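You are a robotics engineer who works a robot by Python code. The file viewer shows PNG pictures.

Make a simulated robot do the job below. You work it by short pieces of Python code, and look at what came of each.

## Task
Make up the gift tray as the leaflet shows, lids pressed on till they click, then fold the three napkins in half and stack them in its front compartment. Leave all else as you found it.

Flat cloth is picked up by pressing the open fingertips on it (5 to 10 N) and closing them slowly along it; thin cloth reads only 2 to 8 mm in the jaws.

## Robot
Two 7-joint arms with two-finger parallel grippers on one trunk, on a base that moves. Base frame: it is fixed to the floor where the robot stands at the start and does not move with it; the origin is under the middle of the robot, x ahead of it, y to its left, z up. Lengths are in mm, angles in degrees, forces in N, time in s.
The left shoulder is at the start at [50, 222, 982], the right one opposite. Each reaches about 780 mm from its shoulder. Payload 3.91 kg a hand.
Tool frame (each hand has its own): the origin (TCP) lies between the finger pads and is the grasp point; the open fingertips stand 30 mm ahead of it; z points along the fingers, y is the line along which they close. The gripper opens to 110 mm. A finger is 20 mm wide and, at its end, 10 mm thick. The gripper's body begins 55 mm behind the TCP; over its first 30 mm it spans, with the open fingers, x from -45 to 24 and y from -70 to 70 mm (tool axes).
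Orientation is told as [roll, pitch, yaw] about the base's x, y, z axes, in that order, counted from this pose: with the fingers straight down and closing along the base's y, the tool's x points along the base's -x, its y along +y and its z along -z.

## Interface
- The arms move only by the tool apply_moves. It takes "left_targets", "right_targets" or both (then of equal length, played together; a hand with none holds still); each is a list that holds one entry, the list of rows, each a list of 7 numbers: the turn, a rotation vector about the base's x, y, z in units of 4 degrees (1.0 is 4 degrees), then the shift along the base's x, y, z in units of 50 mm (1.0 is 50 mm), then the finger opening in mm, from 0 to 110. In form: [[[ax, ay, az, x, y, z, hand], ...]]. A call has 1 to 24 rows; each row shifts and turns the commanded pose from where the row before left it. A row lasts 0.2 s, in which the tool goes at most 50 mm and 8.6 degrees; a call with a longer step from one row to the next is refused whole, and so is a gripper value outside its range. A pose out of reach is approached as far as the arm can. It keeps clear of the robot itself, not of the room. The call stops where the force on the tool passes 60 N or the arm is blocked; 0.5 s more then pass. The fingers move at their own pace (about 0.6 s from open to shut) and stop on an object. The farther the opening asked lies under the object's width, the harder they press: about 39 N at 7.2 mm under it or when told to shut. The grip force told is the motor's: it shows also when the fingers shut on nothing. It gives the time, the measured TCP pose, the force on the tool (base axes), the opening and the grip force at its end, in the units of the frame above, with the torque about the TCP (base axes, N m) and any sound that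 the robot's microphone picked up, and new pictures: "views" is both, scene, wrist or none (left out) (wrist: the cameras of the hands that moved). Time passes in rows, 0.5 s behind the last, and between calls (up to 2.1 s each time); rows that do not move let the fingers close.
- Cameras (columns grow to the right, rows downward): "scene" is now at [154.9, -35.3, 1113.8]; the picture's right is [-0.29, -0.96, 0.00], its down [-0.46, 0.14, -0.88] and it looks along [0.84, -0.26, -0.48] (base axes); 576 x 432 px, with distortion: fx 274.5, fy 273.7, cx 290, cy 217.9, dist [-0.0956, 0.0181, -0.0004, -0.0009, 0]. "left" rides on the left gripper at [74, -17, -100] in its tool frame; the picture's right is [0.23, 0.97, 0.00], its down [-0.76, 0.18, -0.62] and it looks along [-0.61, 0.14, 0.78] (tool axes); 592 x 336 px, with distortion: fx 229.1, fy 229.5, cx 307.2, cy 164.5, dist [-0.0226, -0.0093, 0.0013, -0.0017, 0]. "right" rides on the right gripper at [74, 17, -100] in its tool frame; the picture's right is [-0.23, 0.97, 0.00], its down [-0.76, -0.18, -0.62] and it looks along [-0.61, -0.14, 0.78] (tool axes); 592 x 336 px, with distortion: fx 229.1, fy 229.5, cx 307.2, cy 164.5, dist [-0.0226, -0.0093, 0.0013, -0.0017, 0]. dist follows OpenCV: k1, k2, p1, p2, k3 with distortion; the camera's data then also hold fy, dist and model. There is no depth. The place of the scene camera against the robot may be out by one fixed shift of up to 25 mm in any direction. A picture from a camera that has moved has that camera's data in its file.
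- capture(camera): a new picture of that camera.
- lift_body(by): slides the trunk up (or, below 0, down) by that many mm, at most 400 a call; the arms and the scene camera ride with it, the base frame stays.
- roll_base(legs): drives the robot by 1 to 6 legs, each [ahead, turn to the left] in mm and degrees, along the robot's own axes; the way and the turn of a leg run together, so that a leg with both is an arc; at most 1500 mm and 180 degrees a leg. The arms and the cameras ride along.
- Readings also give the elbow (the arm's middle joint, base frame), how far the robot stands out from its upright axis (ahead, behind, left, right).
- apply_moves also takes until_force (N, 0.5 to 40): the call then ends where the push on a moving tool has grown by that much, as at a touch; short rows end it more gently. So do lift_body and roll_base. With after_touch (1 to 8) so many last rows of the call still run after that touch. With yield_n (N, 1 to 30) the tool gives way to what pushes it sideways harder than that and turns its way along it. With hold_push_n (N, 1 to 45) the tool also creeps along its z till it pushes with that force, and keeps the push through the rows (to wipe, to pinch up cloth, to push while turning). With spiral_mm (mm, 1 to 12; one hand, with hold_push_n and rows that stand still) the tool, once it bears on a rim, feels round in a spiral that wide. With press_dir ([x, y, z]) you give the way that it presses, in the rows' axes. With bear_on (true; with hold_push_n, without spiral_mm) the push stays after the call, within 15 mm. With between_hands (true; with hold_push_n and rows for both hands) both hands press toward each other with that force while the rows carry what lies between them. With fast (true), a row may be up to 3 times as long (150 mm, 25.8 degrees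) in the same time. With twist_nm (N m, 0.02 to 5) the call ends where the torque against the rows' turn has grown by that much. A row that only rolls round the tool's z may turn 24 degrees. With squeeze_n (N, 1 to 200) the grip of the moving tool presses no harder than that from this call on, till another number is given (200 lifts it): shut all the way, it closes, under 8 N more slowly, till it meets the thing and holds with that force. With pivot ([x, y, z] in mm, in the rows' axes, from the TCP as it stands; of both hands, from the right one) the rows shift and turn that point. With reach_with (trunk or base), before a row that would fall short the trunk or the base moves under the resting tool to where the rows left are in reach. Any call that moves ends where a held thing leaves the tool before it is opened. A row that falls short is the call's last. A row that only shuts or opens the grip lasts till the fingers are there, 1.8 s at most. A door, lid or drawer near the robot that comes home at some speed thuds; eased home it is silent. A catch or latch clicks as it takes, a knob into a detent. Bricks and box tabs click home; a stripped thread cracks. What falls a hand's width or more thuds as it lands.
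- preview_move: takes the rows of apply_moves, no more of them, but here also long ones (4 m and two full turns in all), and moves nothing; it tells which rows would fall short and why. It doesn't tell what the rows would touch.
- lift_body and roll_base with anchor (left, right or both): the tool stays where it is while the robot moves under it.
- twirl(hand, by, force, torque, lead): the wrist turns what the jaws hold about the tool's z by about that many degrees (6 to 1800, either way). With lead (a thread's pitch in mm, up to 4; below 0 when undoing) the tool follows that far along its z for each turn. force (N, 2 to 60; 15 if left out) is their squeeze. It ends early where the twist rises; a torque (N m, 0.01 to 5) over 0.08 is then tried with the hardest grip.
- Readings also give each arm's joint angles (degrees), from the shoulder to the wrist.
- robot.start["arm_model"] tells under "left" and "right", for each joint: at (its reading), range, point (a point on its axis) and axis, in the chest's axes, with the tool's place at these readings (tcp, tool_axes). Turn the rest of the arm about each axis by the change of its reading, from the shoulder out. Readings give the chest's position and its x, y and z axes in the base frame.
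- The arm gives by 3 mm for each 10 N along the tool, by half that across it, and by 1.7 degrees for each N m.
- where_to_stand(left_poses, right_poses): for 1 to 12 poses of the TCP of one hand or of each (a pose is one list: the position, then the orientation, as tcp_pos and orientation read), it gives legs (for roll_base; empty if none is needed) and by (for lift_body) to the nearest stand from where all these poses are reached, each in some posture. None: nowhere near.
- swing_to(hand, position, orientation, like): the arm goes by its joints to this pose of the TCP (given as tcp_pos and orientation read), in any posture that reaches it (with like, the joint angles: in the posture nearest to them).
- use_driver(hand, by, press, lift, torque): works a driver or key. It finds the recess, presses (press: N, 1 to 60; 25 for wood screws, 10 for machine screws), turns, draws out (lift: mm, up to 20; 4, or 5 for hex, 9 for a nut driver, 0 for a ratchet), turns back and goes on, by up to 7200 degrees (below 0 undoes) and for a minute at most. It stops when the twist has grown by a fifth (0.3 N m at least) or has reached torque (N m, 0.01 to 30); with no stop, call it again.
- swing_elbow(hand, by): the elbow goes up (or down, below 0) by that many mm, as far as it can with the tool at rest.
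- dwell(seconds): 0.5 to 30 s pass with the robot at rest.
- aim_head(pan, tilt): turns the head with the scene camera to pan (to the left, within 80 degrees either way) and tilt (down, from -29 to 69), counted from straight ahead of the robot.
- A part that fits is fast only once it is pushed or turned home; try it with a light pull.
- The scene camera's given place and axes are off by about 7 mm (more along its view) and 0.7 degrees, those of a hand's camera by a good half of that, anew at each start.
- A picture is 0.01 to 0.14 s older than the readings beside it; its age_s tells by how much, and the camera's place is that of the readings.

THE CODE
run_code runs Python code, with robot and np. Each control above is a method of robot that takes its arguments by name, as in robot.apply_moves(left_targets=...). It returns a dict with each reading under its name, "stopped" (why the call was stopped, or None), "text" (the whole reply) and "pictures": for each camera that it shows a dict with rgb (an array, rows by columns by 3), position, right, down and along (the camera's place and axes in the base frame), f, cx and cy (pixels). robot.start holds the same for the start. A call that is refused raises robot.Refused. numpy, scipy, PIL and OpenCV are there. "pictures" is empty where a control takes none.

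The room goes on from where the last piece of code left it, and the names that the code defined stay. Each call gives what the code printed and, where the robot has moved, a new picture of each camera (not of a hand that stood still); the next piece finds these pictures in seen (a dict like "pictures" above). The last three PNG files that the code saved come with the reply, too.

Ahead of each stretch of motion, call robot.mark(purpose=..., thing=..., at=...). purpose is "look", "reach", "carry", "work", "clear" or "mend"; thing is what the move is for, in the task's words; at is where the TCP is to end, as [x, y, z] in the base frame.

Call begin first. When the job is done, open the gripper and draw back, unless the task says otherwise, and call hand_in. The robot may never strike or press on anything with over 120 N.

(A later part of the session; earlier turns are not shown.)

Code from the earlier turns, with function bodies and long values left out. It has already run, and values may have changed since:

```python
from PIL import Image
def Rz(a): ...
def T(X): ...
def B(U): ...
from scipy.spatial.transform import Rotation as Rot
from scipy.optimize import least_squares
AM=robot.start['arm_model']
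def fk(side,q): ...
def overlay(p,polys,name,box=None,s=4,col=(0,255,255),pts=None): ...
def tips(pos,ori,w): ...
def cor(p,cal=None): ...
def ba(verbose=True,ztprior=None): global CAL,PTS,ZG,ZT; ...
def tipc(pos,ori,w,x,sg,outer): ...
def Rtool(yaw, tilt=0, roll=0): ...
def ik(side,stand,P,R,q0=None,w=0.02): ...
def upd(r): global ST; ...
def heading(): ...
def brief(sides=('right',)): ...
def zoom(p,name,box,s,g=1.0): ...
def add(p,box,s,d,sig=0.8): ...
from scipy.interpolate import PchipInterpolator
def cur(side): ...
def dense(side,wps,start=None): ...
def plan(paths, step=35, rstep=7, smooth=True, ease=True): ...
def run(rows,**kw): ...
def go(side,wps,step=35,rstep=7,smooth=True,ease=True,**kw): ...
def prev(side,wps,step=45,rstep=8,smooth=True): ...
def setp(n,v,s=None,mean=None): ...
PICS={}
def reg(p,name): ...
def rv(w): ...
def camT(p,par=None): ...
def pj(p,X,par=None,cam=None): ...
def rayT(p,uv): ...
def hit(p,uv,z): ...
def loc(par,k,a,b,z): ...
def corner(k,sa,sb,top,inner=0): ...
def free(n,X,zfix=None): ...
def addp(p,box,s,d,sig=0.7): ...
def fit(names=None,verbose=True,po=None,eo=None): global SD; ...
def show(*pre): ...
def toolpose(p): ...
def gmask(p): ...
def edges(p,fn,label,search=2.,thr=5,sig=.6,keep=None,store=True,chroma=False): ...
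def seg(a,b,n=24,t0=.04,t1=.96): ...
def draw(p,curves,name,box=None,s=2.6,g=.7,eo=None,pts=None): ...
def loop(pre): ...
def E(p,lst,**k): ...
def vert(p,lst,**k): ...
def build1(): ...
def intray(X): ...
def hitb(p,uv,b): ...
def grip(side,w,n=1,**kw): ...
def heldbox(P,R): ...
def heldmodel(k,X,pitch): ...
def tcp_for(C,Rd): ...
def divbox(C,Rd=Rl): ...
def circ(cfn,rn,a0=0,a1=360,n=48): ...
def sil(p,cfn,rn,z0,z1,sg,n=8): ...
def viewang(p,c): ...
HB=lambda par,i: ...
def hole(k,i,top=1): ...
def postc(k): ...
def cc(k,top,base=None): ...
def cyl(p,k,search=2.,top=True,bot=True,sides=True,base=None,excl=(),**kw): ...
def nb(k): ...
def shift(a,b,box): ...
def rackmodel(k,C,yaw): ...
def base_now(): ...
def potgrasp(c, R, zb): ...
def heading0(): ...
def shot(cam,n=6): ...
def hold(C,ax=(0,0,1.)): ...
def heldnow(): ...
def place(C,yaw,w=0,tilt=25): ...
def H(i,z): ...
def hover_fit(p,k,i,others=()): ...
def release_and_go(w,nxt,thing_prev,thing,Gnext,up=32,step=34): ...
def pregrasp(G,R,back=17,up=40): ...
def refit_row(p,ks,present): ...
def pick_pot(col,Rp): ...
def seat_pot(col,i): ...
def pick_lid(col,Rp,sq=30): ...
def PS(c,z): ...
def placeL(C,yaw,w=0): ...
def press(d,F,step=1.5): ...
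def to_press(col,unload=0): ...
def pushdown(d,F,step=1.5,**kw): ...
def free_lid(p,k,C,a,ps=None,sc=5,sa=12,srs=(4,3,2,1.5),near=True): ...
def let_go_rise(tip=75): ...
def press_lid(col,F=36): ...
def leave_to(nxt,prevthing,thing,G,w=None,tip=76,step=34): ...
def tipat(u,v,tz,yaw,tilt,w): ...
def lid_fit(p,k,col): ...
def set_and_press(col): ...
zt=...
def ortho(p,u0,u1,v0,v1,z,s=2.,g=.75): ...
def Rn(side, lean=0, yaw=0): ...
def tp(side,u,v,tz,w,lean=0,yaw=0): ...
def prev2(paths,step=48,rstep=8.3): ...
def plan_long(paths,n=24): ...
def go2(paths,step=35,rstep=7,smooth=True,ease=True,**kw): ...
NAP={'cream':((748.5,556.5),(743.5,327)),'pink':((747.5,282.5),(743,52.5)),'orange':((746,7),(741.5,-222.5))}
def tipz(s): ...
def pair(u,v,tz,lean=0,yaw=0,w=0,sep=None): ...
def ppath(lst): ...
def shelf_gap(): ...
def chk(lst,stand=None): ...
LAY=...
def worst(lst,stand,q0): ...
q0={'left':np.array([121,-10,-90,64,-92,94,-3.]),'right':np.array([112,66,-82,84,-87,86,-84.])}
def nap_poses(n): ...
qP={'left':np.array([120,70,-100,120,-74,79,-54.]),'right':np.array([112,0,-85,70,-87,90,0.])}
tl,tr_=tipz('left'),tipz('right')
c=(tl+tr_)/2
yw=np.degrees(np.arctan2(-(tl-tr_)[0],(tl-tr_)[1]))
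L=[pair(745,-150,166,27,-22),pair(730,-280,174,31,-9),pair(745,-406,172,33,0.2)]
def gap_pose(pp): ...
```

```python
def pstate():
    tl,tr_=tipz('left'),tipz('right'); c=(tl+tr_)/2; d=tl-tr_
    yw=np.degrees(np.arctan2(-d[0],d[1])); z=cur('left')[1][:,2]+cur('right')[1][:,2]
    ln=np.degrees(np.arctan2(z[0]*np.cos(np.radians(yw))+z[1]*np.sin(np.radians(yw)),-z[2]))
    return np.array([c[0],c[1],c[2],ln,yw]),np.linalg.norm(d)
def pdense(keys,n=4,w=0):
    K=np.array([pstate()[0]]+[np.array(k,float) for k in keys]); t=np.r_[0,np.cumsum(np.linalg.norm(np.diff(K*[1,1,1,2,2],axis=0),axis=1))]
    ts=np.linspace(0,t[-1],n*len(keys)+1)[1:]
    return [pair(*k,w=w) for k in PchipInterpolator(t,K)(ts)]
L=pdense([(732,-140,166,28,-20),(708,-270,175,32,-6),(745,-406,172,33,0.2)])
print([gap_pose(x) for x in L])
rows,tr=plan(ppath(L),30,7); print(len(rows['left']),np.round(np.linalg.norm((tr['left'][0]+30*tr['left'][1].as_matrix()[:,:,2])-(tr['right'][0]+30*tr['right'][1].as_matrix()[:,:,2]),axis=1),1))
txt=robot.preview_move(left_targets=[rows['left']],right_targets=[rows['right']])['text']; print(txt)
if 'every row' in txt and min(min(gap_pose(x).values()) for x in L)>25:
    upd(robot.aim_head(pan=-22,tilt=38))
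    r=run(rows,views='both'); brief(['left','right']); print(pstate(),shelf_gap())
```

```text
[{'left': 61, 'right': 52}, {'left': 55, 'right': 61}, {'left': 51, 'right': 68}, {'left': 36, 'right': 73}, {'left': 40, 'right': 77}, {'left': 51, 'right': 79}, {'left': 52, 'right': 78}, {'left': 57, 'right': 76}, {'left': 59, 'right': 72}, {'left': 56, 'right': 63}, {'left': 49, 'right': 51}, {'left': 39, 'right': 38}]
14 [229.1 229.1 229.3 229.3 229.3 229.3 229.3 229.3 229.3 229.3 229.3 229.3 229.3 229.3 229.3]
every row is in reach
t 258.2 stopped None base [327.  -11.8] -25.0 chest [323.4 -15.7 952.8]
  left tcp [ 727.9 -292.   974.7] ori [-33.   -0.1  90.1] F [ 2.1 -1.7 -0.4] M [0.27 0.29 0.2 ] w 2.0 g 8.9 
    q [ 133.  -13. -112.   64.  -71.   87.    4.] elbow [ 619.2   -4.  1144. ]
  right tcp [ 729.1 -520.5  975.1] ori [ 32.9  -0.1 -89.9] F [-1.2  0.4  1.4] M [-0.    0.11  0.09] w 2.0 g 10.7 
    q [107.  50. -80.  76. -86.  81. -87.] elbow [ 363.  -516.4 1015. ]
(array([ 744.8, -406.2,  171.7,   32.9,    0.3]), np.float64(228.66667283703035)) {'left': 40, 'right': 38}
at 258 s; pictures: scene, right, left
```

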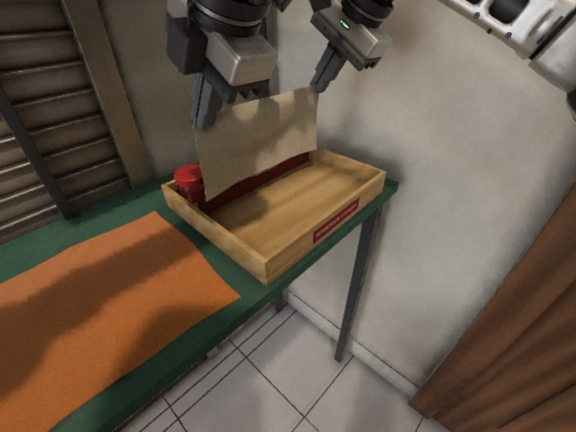

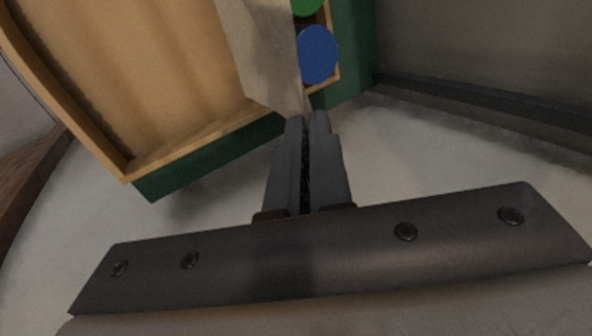

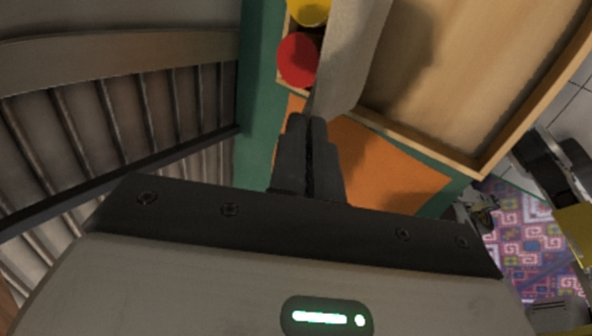

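```python
ps=reg(shot('scene'),'c1s'); pl=reg(shot('left'),'c1l'); pr=reg(shot('right'),'c1r')
rect=[[745,-281,zt+172],[745,-281,zt+59],[745,-531,zt+59],[745,-531,zt+172]]
rect=np.concatenate([np.linspace(a,b,8) for a,b in zip(rect[:-1],rect[1:])])
draw(ps,[rect,loop('trayIn')],'a.png',(150,50,410,300),4,.7,eo=[])
draw(pl,[rect,loop('trayIn')],'b.png',(230,0,500,190),4,.6,eo=[])
draw(pr,[rect,loop('trayIn')],'c.png',(110,0,380,190),4,.6,eo=[])
```

```text
Traceback (most recent call last):
  File "code90", line 4, in <module>
    draw(ps,[rect,loop('trayIn')],'a.png',(150,50,410,300),4,.7,eo=[])
    ~~~~^^^^^^^^^^^^^^^^^^^^^^^^^^^^^^^^^^^^^^^^^^^^^^^^^^^^^^^^^^^^^^
  File "code22", line 49, in draw
    X=X(PAR) if callable(X) else np.array(X,float); c=(X-o)@R; X=X[(c[:,2]>10)&(np.hypot(c[:,0],c[:,1])<1.8*c[:,2])]
                                 ~~~~~~~~^^^^^^^^^
TypeError: float() argument must be a string or a real number, not 'function'
at 260 s; pictures: none, as the robot has not moved
```

```python
def poly(pts,n=8,close=True):
    pts=[np.array(p,float) for p in pts]; pts=pts+[pts[0]] if close else pts
    return np.concatenate([np.linspace(a,b,n) for a,b in zip(pts[:-1],pts[1:])])
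comp=lambda z:poly([[611.4,-263,zt+z],[775,-263,zt+z],[775,-549,zt+z],[611.4,-549,zt+z]])
draw(ps,[rect,comp(43.4)],'a.png',(150,50,410,300),4,.7,eo=[])
draw(pl,[rect,comp(43.4)],'b.png',(230,0,500,190),4,.6,eo=[])
draw(pr,[rect,comp(43.4)],'c.png',(110,0,380,190),4,.6,eo=[])
```

```text
at 260 s; pictures: a.png, b.png, c.png
```

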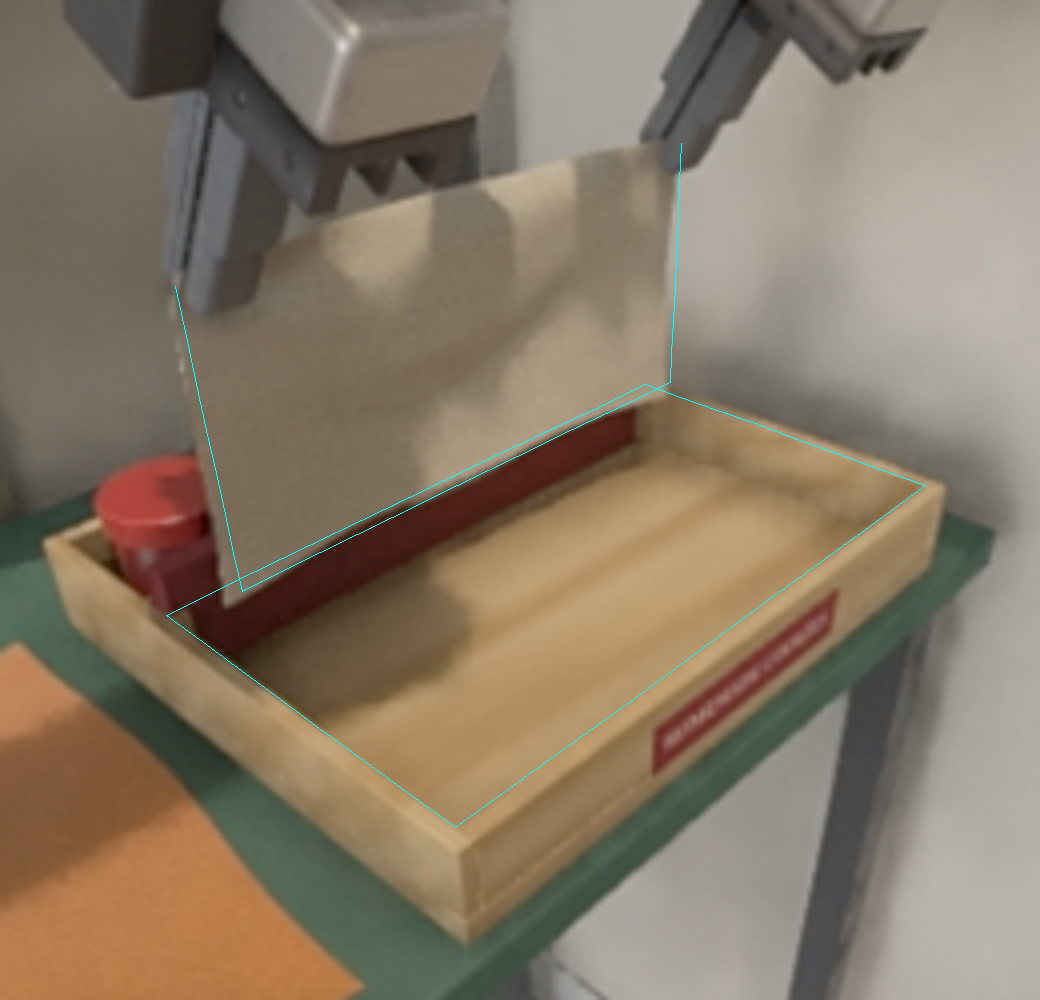

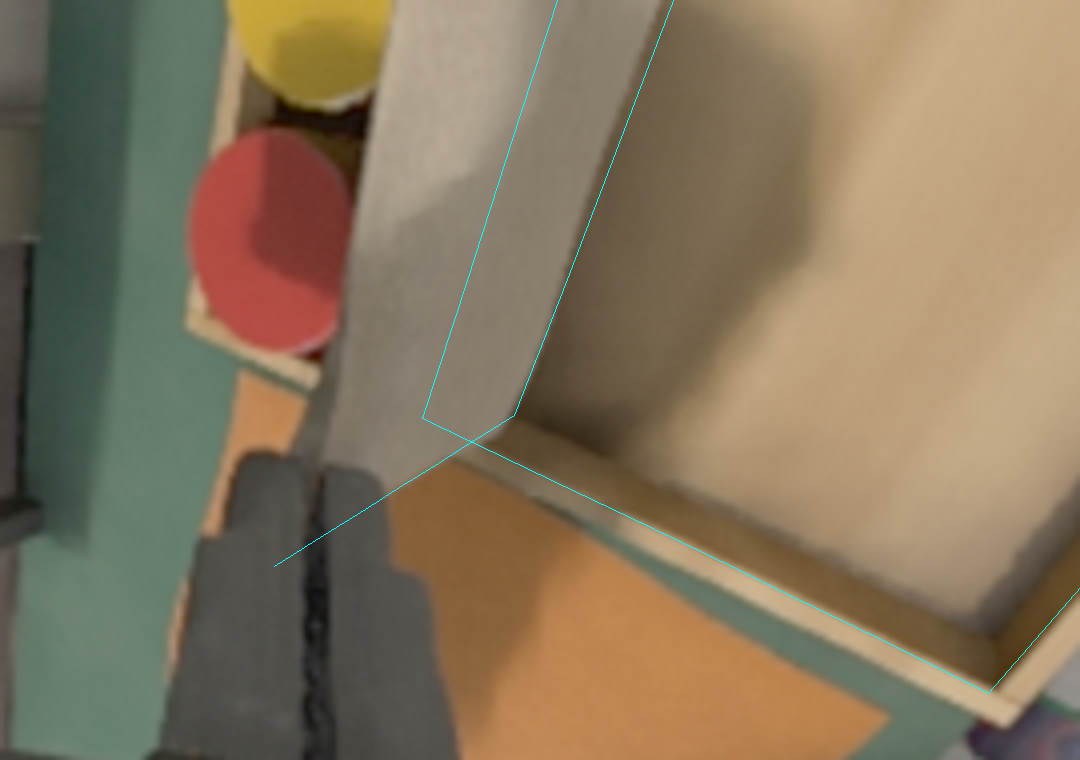

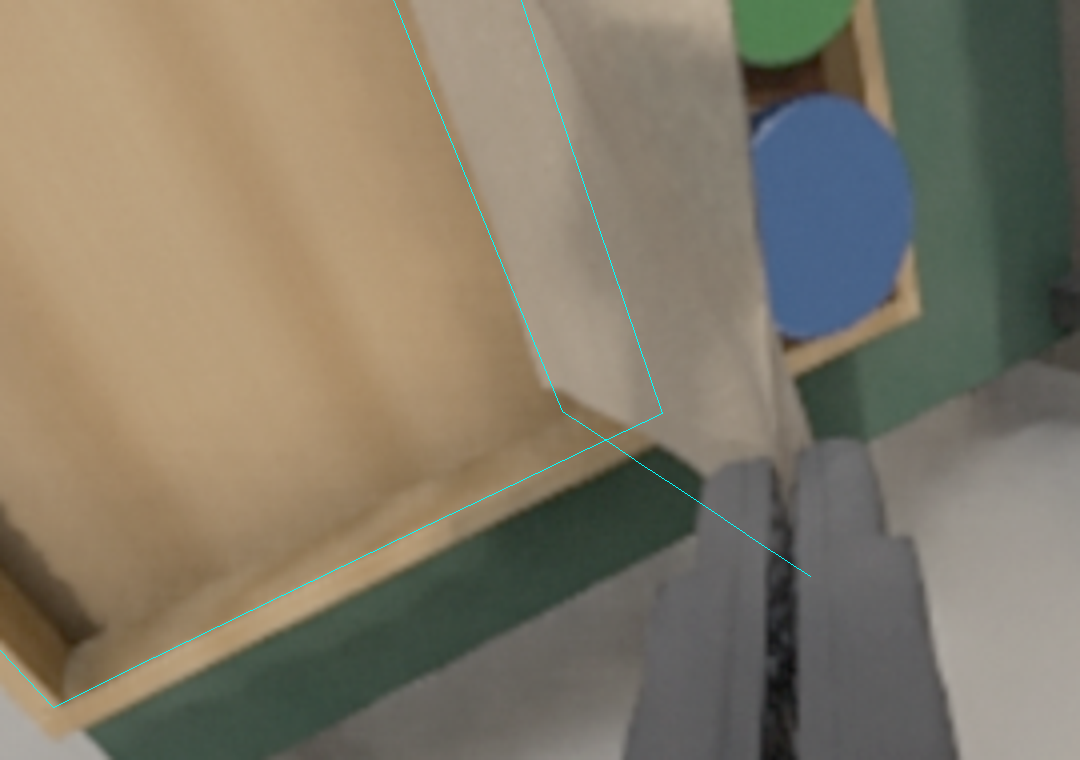

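```python
vc=-410
keys=[(762,vc,145,33,.2),(761,vc,128,33,.2),(735,vc,103,33,.2),(700,vc,69,33,.2),(670,vc,44,33,.2),(649,vc,33,33,.2)]
L=pdense(keys,2); print([min(gap_pose(x).values()) for x in L])
rows,tr=plan(ppath(L),14,7); print(len(rows['left']))
txt=robot.preview_move(left_targets=[rows['left']],right_targets=[rows['right']])['text']; print(txt)
if 'every row' in txt:
    robot.mark(purpose='carry',thing='cream napkin',at=B(L[-1]['right'][0]).tolist())
    r=run(rows,views='both'); brief(['left','right']); print(pstate(),shelf_gap())
```

```text
[36, 46, 61, 75, 92, 107, 123, 139, 155, 171, 187, 202]
16
every row is in reach
t 263.1 stopped None base [327.  -11.8] -25.0 chest [323.4 -15.7 952.6]
  left tcp [ 632.4 -295.1  836.5] ori [-33.1   0.   90. ] F [ 2.3  0.9 -0.8] M [0.1  0.45 0.12] w 2.0 g 9.1 
    q [ 124.  -20. -111.   83.  -80.   82.   32.] elbow [ 618.5  -42.  1101. ]
  right tcp [ 632.4 -524.9  836.1] ori [ 33.1  -0.1 -89.5] F [0.6 0.6 1.7] M [0.04 0.43 0.03] w 2.0 g 10.9 
    q [ 91.  75. -83. 106. -91.  65. -84.] elbow [ 243.1 -534.9  957. ]
(array([ 648.8, -409.9,   33.1,   33.1,    0. ]), np.float64(229.68646782147786)) {'left': 85, 'right': 202}
at 263 s; pictures: scene, right, left
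```

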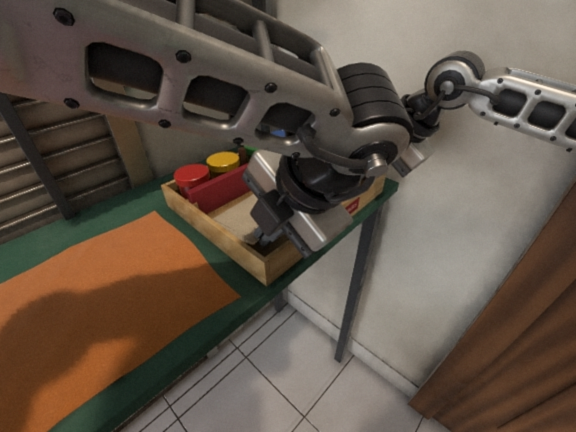

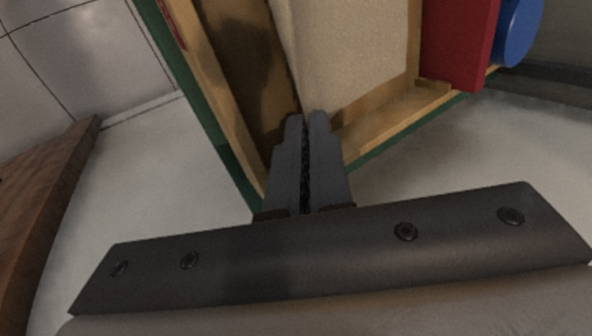

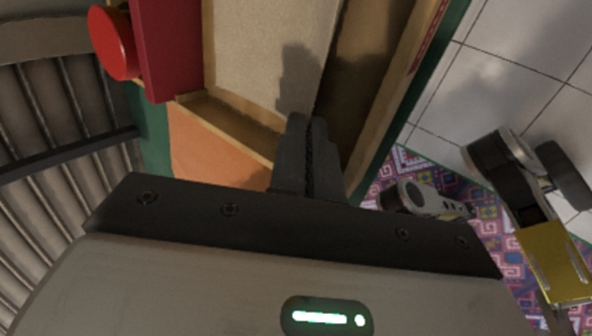

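```python
pl=reg(shot('left'),'c2l'); pr=reg(shot('right'),'c2r')
a=ortho(pl,600,800,-420,-250,zt+15,3.,.6); b=ortho(pr,600,800,-565,-395,zt+15,3.,.6)
im=Image.new('RGB',(a.width+b.width+6,a.height)); im.paste(a,(0,0)); im.paste(b,(a.width+6,0)); im.save('a.png')
zoom(pl,'b.png',(150,0,420,190),4,.6); zoom(pr,'c.png',(200,0,470,190),4,.6)
```

```text
at 263 s; pictures: a.png, b.png, c.png
```

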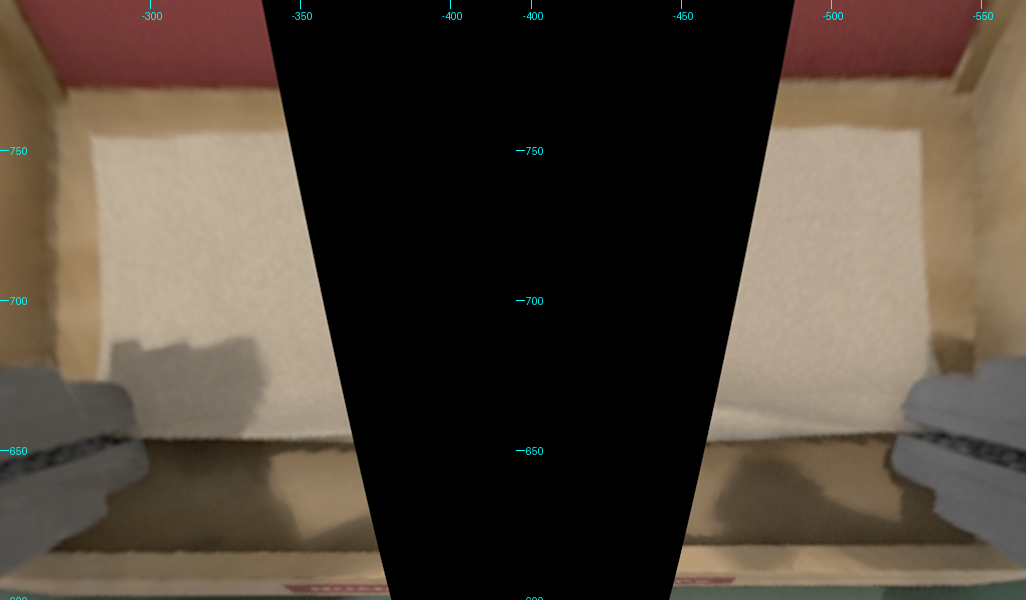

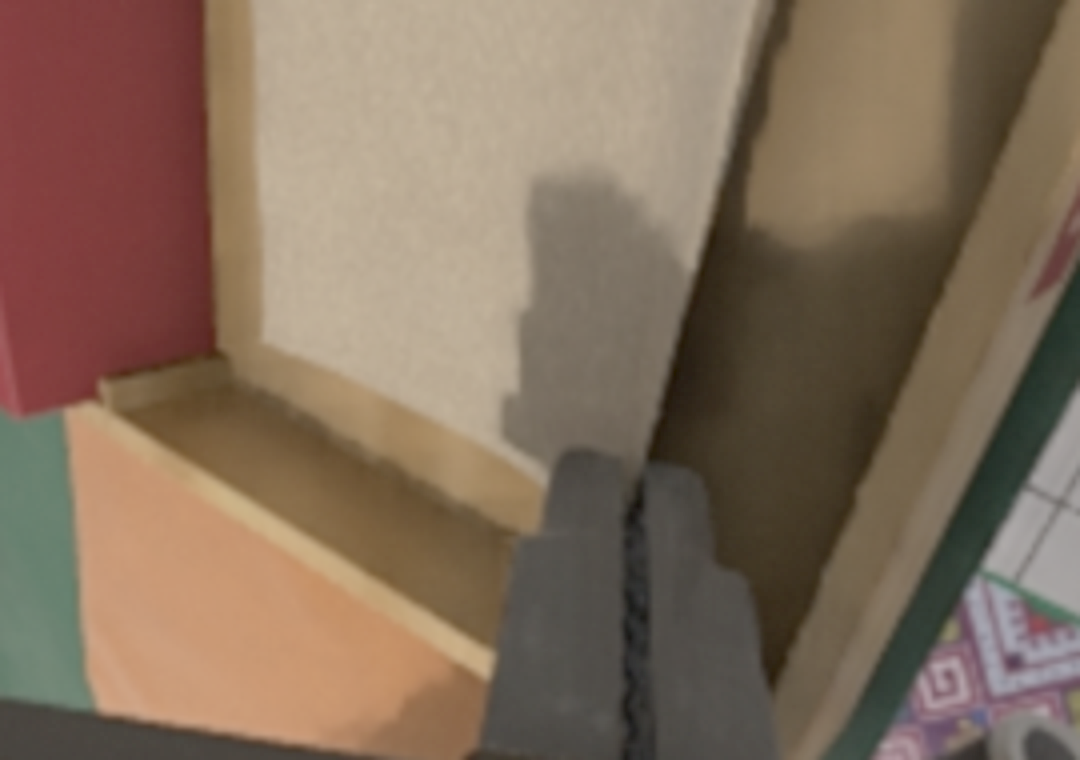

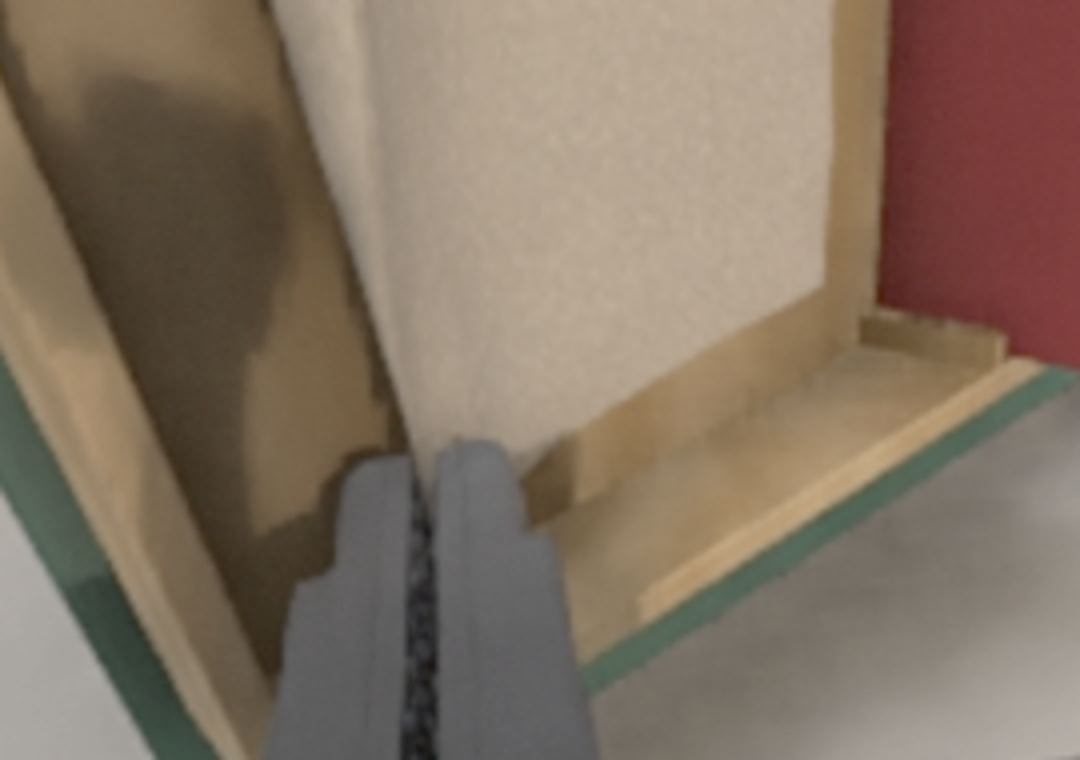

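```python
L=[pair(641,vc,46,33,.2,w=16),pair(640,vc+6,70,32,-1,w=22),pair(655,vc+35,100,28,-3,w=32)]
print(prev2(ppath(L)))
robot.mark(purpose='clear',thing='cream napkin',at=B(L[-1]['right'][0]).tolist())
r=run({s:[[0,0,0,0,0,0,16]] for s in('left','right')}); brief(['left','right'])
r=go2(ppath(L),step=18,views='both'); brief(['left','right']); print(pstate(),shelf_gap())
```

```text
every row is in reach
t 263.8 stopped None base [327.  -11.8] -25.0 chest [323.4 -15.8 952.6]
  left tcp [ 632.4 -295.3  836.6] ori [-33.1   0.   90.5] F [1.8 0.8 0.2] M [0.08 0.36 0.18] w 16.3 g 0.1 
    q [ 124.  -20. -111.   82.  -80.   82.   32.] elbow [ 618.8  -42.9 1101. ]
  right tcp [ 632.5 -524.9  836. ] ori [ 33.   -0.1 -89.5] F [0.6 0.6 1.6] M [0.01 0.42 0.04] w 16.3 g 0.1 
    q [ 91.  75. -83. 106. -91.  65. -84.] elbow [ 243.1 -534.9  957. ]
  >> left_mean force: [2.09, 0.12, -0.37]
  >> right_mean force: [0.74, 0.39, 1.59]
t 265.0 stopped stopped in row 4 (right hand): the arm was blocked; the commanded pose is now the measured one base [327.  -11.8] -25.0 chest [323.9 -14.7 952.7]
  left tcp [ 626.3 -291.   865.6] ori [-32.1   0.2  89.3] F [ 3.2 -0.2 -1. ] M [ 0.02  0.51 -0.15] w 26.2 g 0.0 
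    q [ 127.  -18. -107.   83.  -78.   84.   30.] elbow [ 618.7  -32.5 1114. ]
  right tcp [ 623.8 -520.6  865. ] ori [ 32.3   0.  -90.7] F [-0.2 -0.7 -0.2] M [0.15 0.06 0.13] w 26.5 g 0.1 
    q [ 94.  75. -81. 106. -89.  70. -82.] elbow [ 240.9 -534.6  962. ]
(array([ 641. , -406.1,   61.9,   32.2,   -0.6]), np.float64(229.5348533349232)) {'left': 87, 'right': 186}
at 265 s; hardest press of base, trunk or arm so far: 44 N; pictures: scene, right, left
```

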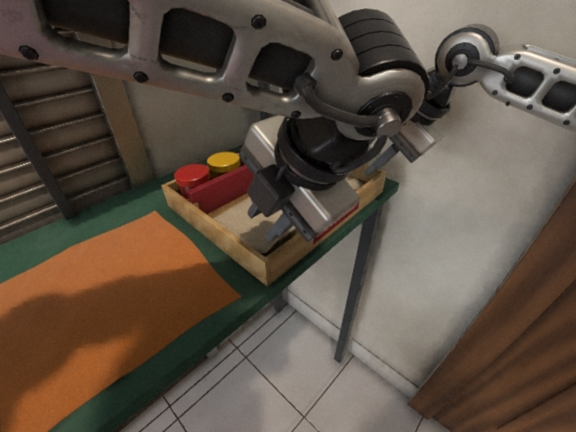

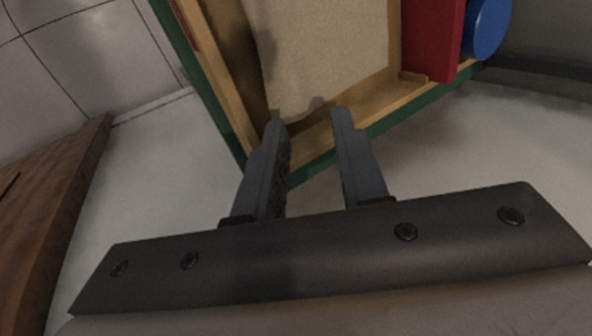

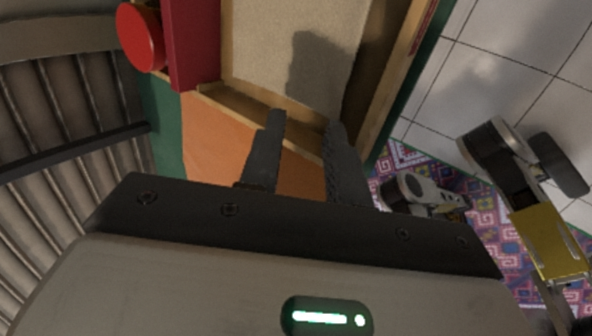

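```python
print(ST['text'])
ps=reg(shot('scene'),'c3s'); pl=reg(shot('left'),'c3l'); pr=reg(shot('right'),'c3r')
zoom(ps,'a.png',(300,0,576,432),2.4,.6); zoom(pr,'b.png',(0,0,592,336),1.8,.55); zoom(pl,'c.png',(0,0,592,336),1.8,.55)
for uv in[(411,407),(430,420),(445,431)]:
    print(uv,hit(ps,uv,0),hit(ps,uv,30))
for uv in[(290,308),(330,340),(400,385)]: print('wall/floor',uv,hit(ps,uv,0))
print(list(PICS))
```

```text
time_s: 265.0
left_tcp_pos: [511.4, -464.1, 865.6]
left_orientation: [-32.1, 0.2, 72.0]
left_wrist_force: [3.0, -1.1, -1.0]
left_torque: [0.17, 0.48, -0.15]
left_width: 26.2
left_grasp_force: 0.0
left_joint angles: [127.0, -18.3, -107.4, 83.2, -78.5, 83.9, 29.5]
left_elbow: [581.0, -215.0, 1114.0]
right_tcp_pos: [440.8, -682.6, 865.0]
right_orientation: [32.3, 0.0, -108.0]
right_wrist_force: [-0.4, -0.6, -0.2]
right_torque: [0.16, 0.01, 0.13]
right_width: 26.5
right_grasp_force: 0.1
right_joint angles: [93.9, 75.2, -80.7, 106.5, -89.4, 70.2, -82.1]
right_elbow: [71.0, -582.0, 962.0]
left joints allow a turn about the tool's z of: [200.0, -70.0]
right joints allow a turn about the tool's z of: [250.0, -90.0]
the right forearm leant on something, up to 46 N
trunk travel left (down, up): [-194.0, 289.0]
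robot x, y, heading: [308.7, -108.5, -42.3]
stands out: [520.0, 290.0, 290.0, 570.0]
chest position: [304.9, -110.4, 952.7]
chest axes: [[0.7384, -0.6743, 0.0], [0.6743, 0.7384, -0.0018], [0.0012, 0.0013, 1.0]]
head pan, tilt: [-21.9, 38.0]
hardest press of base, trunk or arm so far: 44 N
stops so far: 1
stopped in row 4 (right hand): the arm was blocked; the commanded pose is now the measured one
(411, 407) [ 333.3 -607.8    0. ] [ 336.1 -594.    30. ]
(430, 420) [ 265.6 -612.3    0. ] [ 270.3 -598.4   30. ]
(445, 431) [ 213.7 -613.6    0. ] [ 219.9 -599.6   30. ]
wall/floor (290, 308) [ 915.6 -621.7    0. ]
wall/floor (330, 340) [ 693.4 -620.7    0. ]
wall/floor (400, 385) [ 397.2 -649.4    0. ]
['S0', 'S1', 'S2', 'S3', 'S4', 'S5', 'R0', 'R3', 'R4', 'R5', 'L0', 'L3', 'L4', 'R6', 'R7', 'S7', 'S8', 'R8', 'S9', 'R10', 'S10', 'R11', 'S11', 'R12', 'S12', 'R13', 'S13', 'S14', 'R15', 'S15', 'L15', 'R16', 'R17', 'S17', 'R18', 'S18', 'R19', 'S19', 'R20', 'R21', 'R22', 'R23', 'R24', 'R25', 'S25', 'R26', 'R27', 'S27', 'R28', 'R29', 'S29', 'R30', 'S30', 'R31', 'S31', 'R32', 'R33', 'S34', 'R35', 'R36', 'S37', 'R38', 'L38', 'S39', 'R40', 'S41', 'L41', 'S42', 'R42', 'L42', 'S43', 'R43', 'L43', 'S44', 'R44', 'L44', 'c1s', 'c1l', 'c1r', 'c2l', 'c2r', 'c3s', 'c3l', 'c3r']
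at 265 s; hardest press of base, trunk or arm so far: 44 N; pictures: a.png, b.png, c.png
```

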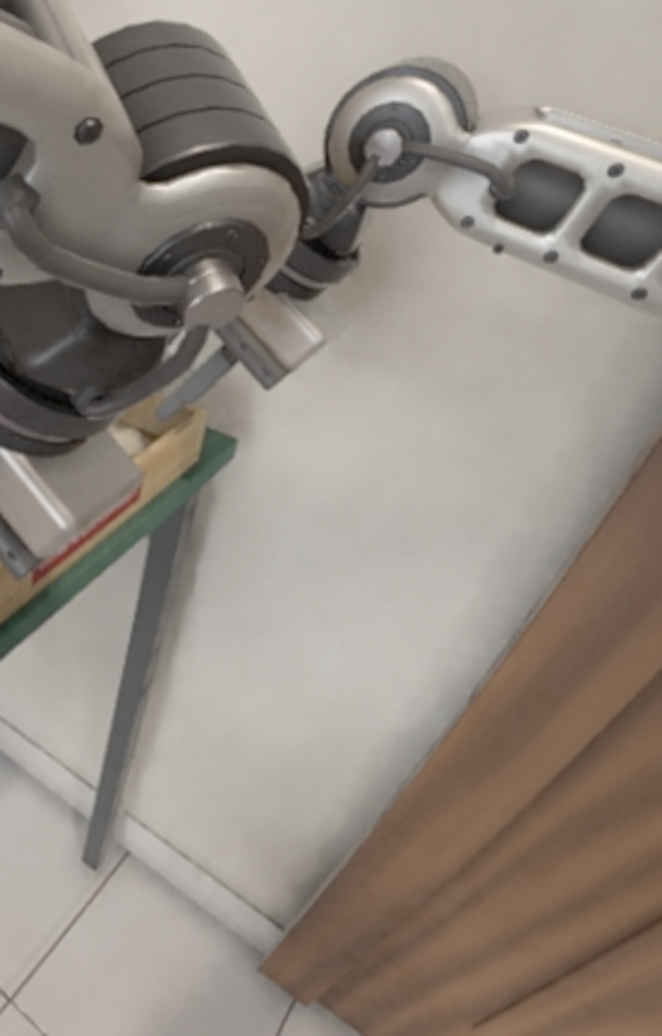

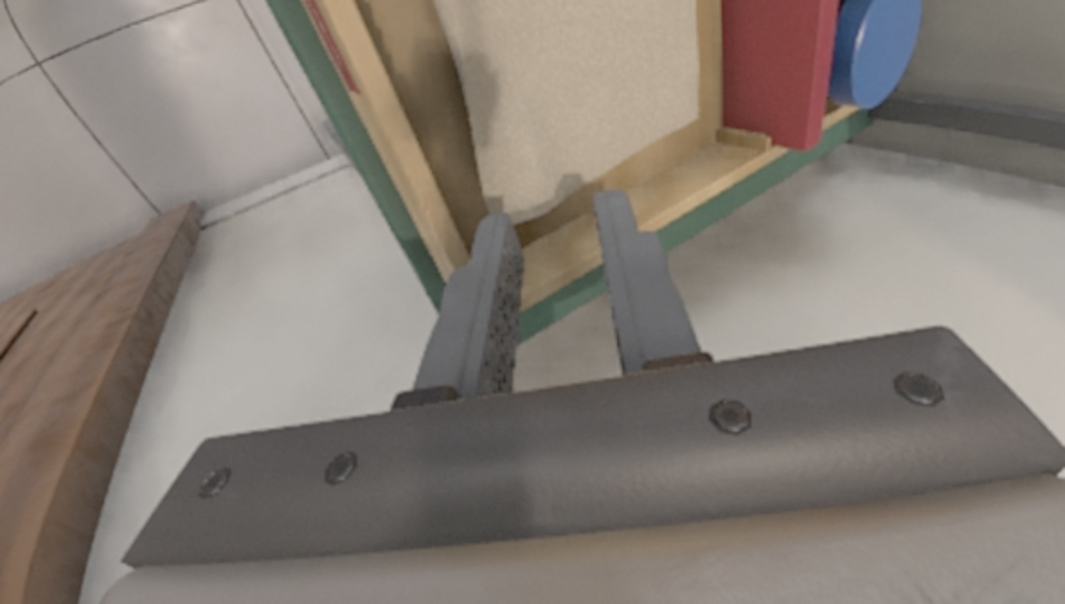

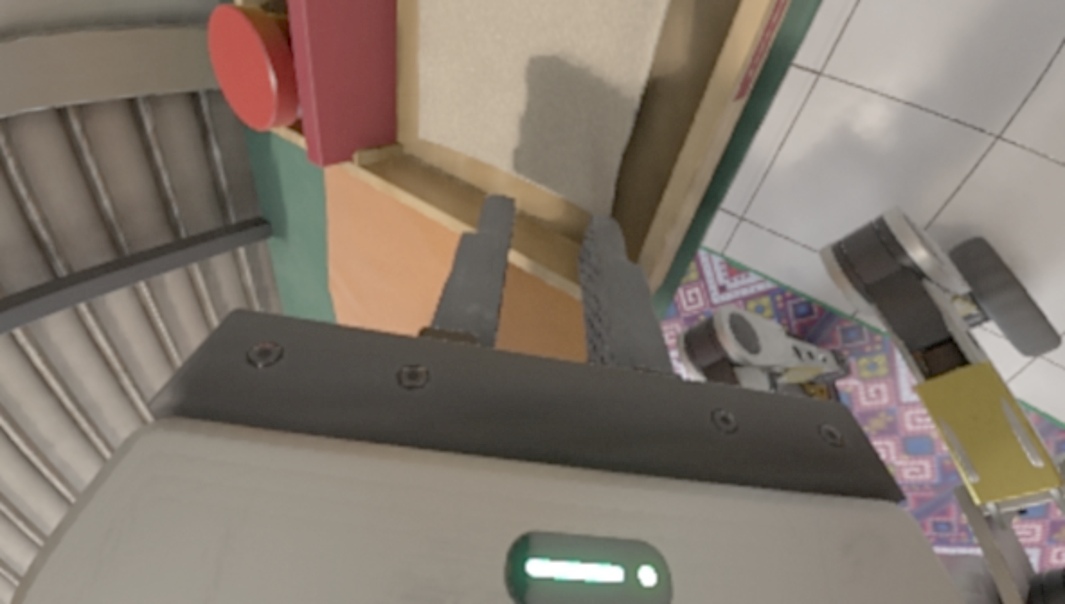

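```python
def swung(side,dz,stand=None):
    stand=stand or base_now(); u,v,h,zc=stand; Rr=Rz(np.radians(h)); P,R=cur(side)
    q=np.array(ST[side+'_joint angles'],float); z0=T(ST[side+'_elbow'])[2]
    p=Rr.T@(P-[u,v,zc]); Rt=Rr.T@R
    for k in np.linspace(0,1,7)[1:]:
        q0=q.copy()
        def f(x):
            t,Rq,J=fk(side,x)
            return np.r_[t-p,np.degrees(Rot.from_matrix(Rq@Rt.T).as_rotvec())*3,J[3][2]+zc-(z0+dz*k),0.01*(x-q0)]
        q=least_squares(f,q0).x
    return q
def follow(side,lst,q,stand=None,verbose=True):
    stand=stand or base_now(); lo,hi=np.array(AM[side]['range']).T; EL=[];Q=[];E=[]
    for pp in lst:
        P,R,w=pp[side]; q,e,el=ik(side,stand,P,R,q); EL.append(el);Q.append(q);E.append(e)
    EL=np.array(EL);Q=np.array(Q)
    print(' ',side,'err',round(max(E)),'margins',np.round(np.minimum(Q-lo,hi-Q).min(0)).astype(int),'elbow vmin',EL[EL[:,1].argmin()].round(),'umax',EL[EL[:,0].argmax()].round(),'first',EL[0].round(),'last',EL[-1].round())
    return q,EL
def kd(K,n=4,w=0):
    K=np.array(K,float); t=np.r_[0,np.cumsum(np.linalg.norm(np.diff(K*[1,1,1,2,2],axis=0),axis=1))]
    return [pair(*k,w=w) for k in PchipInterpolator(t,K)(np.linspace(0,t[-1],n*(len(K)-1)+1)[1:])]
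s0=pstate()[0]
toO=kd([s0,(665,-350,100,25,0),(725,-170,85,6,-1),(743.7,-107.7,26,0,-1.1)])
toT=kd([(743.7,-107.7,3,0,-1.1),(740,-107.7,60,10,-1),(725,-125,150,27,0),(715,-270,175,32,0),(745,-410,172,33,.2)])
lay=kd([(745,-410,172,33,.2)]+keys,2)
for dz in(0,-140,90,130,160):
    q=swung('right',dz); print(dz,q.round())
    q,EL=follow('right',toO,q); print('   v',EL[:5,1].round())
    q,_=follow('right',toT,q); q,_=follow('right',lay,q)
q=np.array(ST['left_joint angles'],float)
for pth in(toO,toT,lay): q,_=follow('left',pth,q)
```

```text
0 [ 94.  75. -80. 107. -90.  70. -82.]
  right err 0 margins [66 36 59 39 75 18 94] elbow vmin [ 268. -535.  971.] umax [ 518. -404.  997.] first [ 268. -535.  971.] last [ 518. -404.  997.]
   v [-535. -533. -530. -524. -514.]
  right err 0 margins [61 39 59 38 74 23 84] elbow vmin [ 355. -519. 1009.] umax [ 510. -415.  999.] first [ 510. -415.  999.] last [ 366. -516. 1007.]
  right err 0 margins [68 71 67 39 72 34 84] elbow vmin [ 275. -535.  957.] umax [ 376. -514.  997.] first [ 375. -514. 1003.] last [ 244. -534.  954.]
-140 [  44.   49.   -7.  107. -115.  104.  -89.]
  right err 0 margins [82 33 80 39 48  2 87] elbow vmin [ 383. -505.  878.] umax [ 529. -392.  928.] first [ 351. -501.  837.] last [ 529. -392.  928.]
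   v [-501. -504. -505. -502. -495.]
  right err 0 margins [79 35 80 38 60  7 83] elbow vmin [ 390. -512.  953.] umax [ 522. -403.  925.] first [ 522. -403.  925.] last [ 397. -509.  959.]
  right err 0 margins [83 65 98 39 58 22 82] elbow vmin [ 273. -532.  905.] umax [ 403. -507.  955.] first [ 403. -507.  955.] last [ 254. -531.  908.]
90 [ 148.   67. -147.  107.  -74.   51.  -85.]
  right err 0 margins [22 27  3 39 94 46 89] elbow vmin [ 255. -508. 1076.] umax [ 498. -346. 1118.] first [ 255. -508. 1076.] last [ 498. -346. 1118.]
   v [-508. -498. -488. -475. -461.]
  right err 0 margins [ 19  29  13  38 104  53  76] elbow vmin [ 341. -483. 1108.] umax [ 486. -352. 1130.] first [ 486. -352. 1130.] last [ 341. -483. 1108.]
  right err 0 margins [29 65  2 39 88 56 76] elbow vmin [ 245. -520. 1042.] umax [ 357. -484. 1099.] first [ 353. -483. 1103.] last [ 245. -520. 1042.]
130 [ 156.   59. -161.  107.  -64.   43.  -90.]
  right err 0 margins [22 27  2 39 95 46 89] elbow vmin [ 255. -507. 1078.] umax [ 498. -345. 1119.] first [ 255. -507. 1078.] last [ 498. -345. 1119.]
   v [-507. -497. -487. -474. -459.]
  right err 0 margins [ 19  29  12  38 105  53  76] elbow vmin [ 341. -483. 1109.] umax [ 486. -351. 1131.] first [ 486. -351. 1131.] last [ 341. -483. 1109.]
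  right err 0 margins [29 65  2 39 88 57 76] elbow vmin [ 245. -520. 1042.] umax [ 357. -483. 1100.] first [ 353. -482. 1105.] last [ 245. -520. 1042.]
160 [ 160.   52. -170.  107.  -54.   36.  -96.]
  right err 0 margins [22 27  2 39 95 46 89] elbow vmin [ 255. -507. 1078.] umax [ 498. -345. 1119.] first [ 255. -507. 1078.] last [ 498. -345. 1119.]
   v [-507. -497. -487. -474. -459.]
  right err 0 margins [ 19  29  12  38 105  53  76] elbow vmin [ 341. -483. 1109.] umax [ 486. -351. 1131.] first [ 486. -351. 1131.] last [ 341. -483. 1109.]
  right err 0 margins [29 65  2 39 88 57 76] elbow vmin [ 245. -520. 1042.] umax [ 357. -483. 1100.] first [ 353. -482. 1105.] last [ 245. -520. 1042.]
  left err 0 margins [ 41  11  35  25  88  28 145] elbow vmin [ 635.   -5. 1127.] umax [ 718.  233. 1093.] first [ 635.   -5. 1127.] last [ 716.  293. 1048.]
  left err 0 margins [ 30  10  35  16  84  21 153] elbow vmin [ 635.   -7. 1125.] umax [ 713.  295. 1052.] first [ 713.  295. 1052.] last [ 635.   -7. 1125.]
  left err 0 margins [ 44   3  38  61  80  25 140] elbow vmin [ 628.  -42. 1091.] umax [ 651.   -9. 1106.] first [ 642.   -7. 1118.] last [ 628.  -42. 1091.]
at 265 s; hardest press of base, trunk or arm so far: 44 N; pictures: none, as the robot has not moved
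```

```python
LAY2=[pair(745,-410,172,33),pair(762,-410,140,33),pair(700,-410,69,33),pair(649,-410,36,30),pair(641,-410,50,30)]
def ev(lst,stand,q0):
    o=worst(lst,stand,q0); return o
def line(o): return ' '.join(f"{s[0]}:e{o[s][0]} j2 {o[s][1][1]} j4 {o[s][1][3]} j6 {o[s][1][5]} el{o[s][2]} vmin{o[s][3]}" for s in o)
qL={'left':np.array([130,-10,-110,64,-72,87,4.]),'right':np.array([107,50,-80,76,-86,81,-87.])}
for st in [(246,20,-25,952),(246,20,-15,952),(270,30,-18,952),(323,25,-35,952),(323,25,-30,952),(330,35,-33,952),(300,30,-30,952),(300,30,-5,952),(323,25,-5,952),(323,25,-10,952)]:
    print(st)
    print('   lay',line(worst(LAY2,st,qL)))
    print('   pink',line(worst(nap_poses('pink')+[pair(735,167,140,12,0)],st,qP)))
    print('   orng',line(worst(nap_poses('orange')+[pair(730,-107,140,22,0)],st,qP)))
```

```text
(246, 20, -25, 952)
   lay l:e4 j2 2 j4 29 j6 17 el[590, -7, 1016] vmin-21 r:e0 j2 51 j4 34 j6 35 el[385, -425, 1015] vmin-496
   pink l:e5 j2 57 j4 33 j6 2 el[537, 457, 965] vmin456 r:e48 j2 2 j4 50 j6 32 el[494, -203, 985] vmin-202
   orng l:e0 j2 65 j4 34 j6 22 el[661, 282, 1030] vmin280 r:e0 j2 23 j4 44 j6 16 el[470, -320, 982] vmin-380
(246, 20, -15, 952)
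   lay l:e39 j2 2 j4 41 j6 26 el[577, 32, 997] vmin31 r:e0 j2 71 j4 53 j6 33 el[377, -466, 1004] vmin-505
   pink l:e0 j2 74 j4 39 j6 10 el[525, 459, 1006] vmin458 r:e11 j2 2 j4 38 j6 20 el[529, -156, 983] vmin-162
   orng l:e0 j2 50 j4 43 j6 26 el[634, 271, 1033] vmin270 r:e0 j2 42 j4 55 j6 16 el[490, -363, 983] vmin-406
(270, 30, -18, 952)
   lay l:e32 j2 2 j4 42 j6 23 el[601, 24, 999] vmin24 r:e0 j2 71 j4 53 j6 33 el[379, -460, 1003] vmin-494
   pink l:e0 j2 67 j4 31 j6 6 el[544, 476, 990] vmin476 r:e6 j2 2 j4 44 j6 20 el[543, -161, 986] vmin-174
   orng l:e0 j2 54 j4 37 j6 26 el[666, 282, 1038] vmin282 r:e0 j2 42 j4 52 j6 16 el[492, -367, 984] vmin-406
(323, 25, -35, 952)
   lay l:e0 j2 7 j4 59 j6 25 el[652, -7, 1122] vmin-39 r:e0 j2 51 j4 47 j6 35 el[382, -439, 1011] vmin-483
   pink l:e0 j2 28 j4 13 j6 2 el[560, 468, 941] vmin467 r:e49 j2 2 j4 67 j6 37 el[527, -236, 995] vmin-236
   orng l:e0 j2 75 j4 15 j6 15 el[757, 295, 1021] vmin282 r:e0 j2 24 j4 55 j6 17 el[483, -350, 985] vmin-394
(323, 25, -30, 952)
   lay l:e0 j2 2 j4 51 j6 25 el[633, -7, 1110] vmin-31 r:e0 j2 61 j4 52 j6 34 el[378, -459, 1007] vmin-490
   pink l:e0 j2 37 j4 15 j6 2 el[568, 476, 941] vmin476 r:e30 j2 2 j4 63 j6 31 el[549, -218, 995] vmin-217
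   orng l:e0 j2 69 j4 18 j6 18 el[746, 294, 1033] vmin288 r:e0 j2 32 j4 50 j6 17 el[493, -369, 986] vmin-407
(330, 35, -33, 952)
   lay l:e0 j2 2 j4 53 j6 24 el[644, -7, 1113] vmin-33 r:e0 j2 56 j4 50 j6 34 el[382, -440, 1009] vmin-476
   pink l:e0 j2 32 j4 12 j6 2 el[574, 481, 941] vmin480 r:e33 j2 2 j4 65 j6 32 el[543, -219, 996] vmin-218
   orng l:e0 j2 70 j4 17 j6 17 el[763, 294, 1031] vmin283 r:e0 j2 30 j4 51 j6 17 el[487, -358, 986] vmin-397
(300, 30, -30, 952)
   lay l:e0 j2 2 j4 45 j6 25 el[613, -8, 1099] vmin-25 r:e0 j2 55 j4 46 j6 34 el[382, -438, 1011] vmin-484
   pink l:e0 j2 41 j4 20 j6 2 el[565, 474, 942] vmin474 r:e38 j2 2 j4 60 j6 32 el[527, -213, 991] vmin-212
   orng l:e0 j2 69 j4 22 j6 19 el[725, 293, 1031] vmin291 r:e0 j2 28 j4 56 j6 17 el[482, -348, 984] vmin-392
(300, 30, -5, 952)
   lay l:e78 j2 2 j4 59 j6 38 el[622, 99, 1010] vmin99 r:e0 j2 43 j4 40 j6 26 el[384, -488, 979] vmin-492
   pink l:e0 j2 83 j4 34 j6 16 el[541, 484, 1009] vmin480 r:e0 j2 24 j4 63 j6 17 el[626, -211, 991] vmin-216
   orng l:e0 j2 37 j4 43 j6 28 el[652, 277, 1042] vmin276 r:e0 j2 68 j4 32 j6 16 el[529, -411, 1008] vmin-440
(323, 25, -5, 952)
   lay l:e78 j2 2 j4 61 j6 38 el[643, 94, 1017] vmin94 r:e0 j2 39 j4 36 j6 25 el[386, -497, 973] vmin-496
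   pink l:e0 j2 81 j4 29 j6 14 el[548, 491, 1005] vmin487 r:e0 j2 25 j4 59 j6 17 el[648, -220, 994] vmin-222
   orng l:e0 j2 39 j4 38 j6 29 el[672, 282, 1048] vmin282 r:e0 j2 71 j4 27 j6 16 el[542, -425, 1009] vmin-450
(323, 25, -10, 952)
   lay l:e61 j2 2 j4 58 j6 32 el[648, 66, 1015] vmin66 r:e0 j2 47 j4 38 j6 28 el[381, -495, 983] vmin-499
   pink l:e0 j2 73 j4 26 j6 10 el[555, 491, 1005] vmin490 r:e0 j2 18 j4 64 j6 17 el[629, -213, 993] vmin-217
   orng l:e0 j2 46 j4 34 j6 28 el[688, 286, 1049] vmin285 r:e0 j2 63 j4 31 j6 16 el[533, -422, 987] vmin-444
at 265 s; hardest press of base, trunk or arm so far: 44 N; pictures: none, as the robot has not moved
```

```python
for st in [(302,14,-33,952),(302,14,-36,952),(302,14,-3,952)]:
    print(st)
    print('   lay',line(worst(LAY2,st,qL)))
    print('   pink',line(worst(nap_poses('pink')+[pair(735,167,140,12,0)],st,qP)))
    print('   orng',line(worst(nap_poses('orange')+[pair(730,-107,140,22,0)],st,qP)))
Pn=cur('right')[0]+125*np.array([-np.cos(np.radians(25)),np.sin(np.radians(25)),0])
robot.mark(purpose='mend',thing='right forearm off the curtain',at=B(Pn).tolist())
r=upd(robot.roll_base(legs=[[-125,0]])); brief(['left','right']); print(pstate(),base_now(),ST['chest axes'])
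print([l for l in ST['text'].split('\n') if 'lean' in l or 'press' in l])
```

```text
(302, 14, -33, 952)
   lay l:e0 j2 8 j4 58 j6 26 el[635, -7, 1118] vmin-34 r:e0 j2 51 j4 46 j6 35 el[379, -446, 1012] vmin-496
   pink l:e0 j2 33 j4 19 j6 2 el[550, 459, 942] vmin458 r:e56 j2 2 j4 64 j6 38 el[516, -240, 992] vmin-240
   orng l:e0 j2 76 j4 18 j6 15 el[729, 295, 1020] vmin288 r:e0 j2 22 j4 57 j6 17 el[481, -346, 984] vmin-394
(302, 14, -36, 952)
   lay l:e0 j2 12 j4 62 j6 26 el[646, -7, 1124] vmin-39 r:e0 j2 44 j4 39 j6 35 el[383, -431, 1015] vmin-490
   pink l:e0 j2 28 j4 18 j6 2 el[546, 454, 942] vmin452 r:e67 j2 2 j4 66 j6 41 el[502, -251, 991] vmin-251
   orng l:e0 j2 80 j4 15 j6 12 el[734, 295, 1012] vmin284 r:e0 j2 17 j4 52 j6 17 el[475, -332, 984] vmin-385
(302, 14, -3, 952)
   lay l:e74 j2 2 j4 61 j6 38 el[620, 94, 1014] vmin94 r:e0 j2 39 j4 35 j6 25 el[385, -505, 974] vmin-506
   pink l:e0 j2 82 j4 36 j6 17 el[531, 473, 1010] vmin469 r:e0 j2 24 j4 64 j6 16 el[636, -216, 992] vmin-219
   orng l:e0 j2 37 j4 42 j6 28 el[645, 274, 1042] vmin273 r:e0 j2 70 j4 30 j6 16 el[541, -424, 1008] vmin-451
t 267.1 stopped None base [214.3  33.1] -25.1 chest [211.9  37.2 951.9]
  left tcp [ 514.1 -238.9  865. ] ori [-32.1   0.1  89.2] F [ 1.5 -1.  -0.4] M [0.18 0.38 0.18] w 26.2 g 0.1 
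    q [ 120.  -16. -101.   83.  -86.   91.   30.] elbow [ 528.9   20.2 1088. ]
  right tcp [ 511.7 -468.2  864. ] ori [ 32.3   0.1 -90.7] F [-0.3  0.   1.3] M [-0.05  0.19  0.15] w 26.5 g 0.1 
    q [ 94.  75. -81. 107. -89.  70. -82.] elbow [ 129.  -481.4  962. ]
(array([ 528.9, -353.8,   61.1,   32.2,   -0.6]), np.float64(229.19221326602405)) (np.float64(211.92376365103613), np.float64(37.203876141872605), np.float64(-25.106267928866597), np.float64(951.9)) [[0.7384, -0.6744, 0.0], [0.6744, 0.7384, 0.0001], [-0.0001, -0.0001, 1.0]]
['the right forearm leant on something, up to 21 N', 'hardest press of base, trunk or arm so far: 44 N']
at 267 s; hardest press of base, trunk or arm so far: 44 N; pictures: scene, right, left
```

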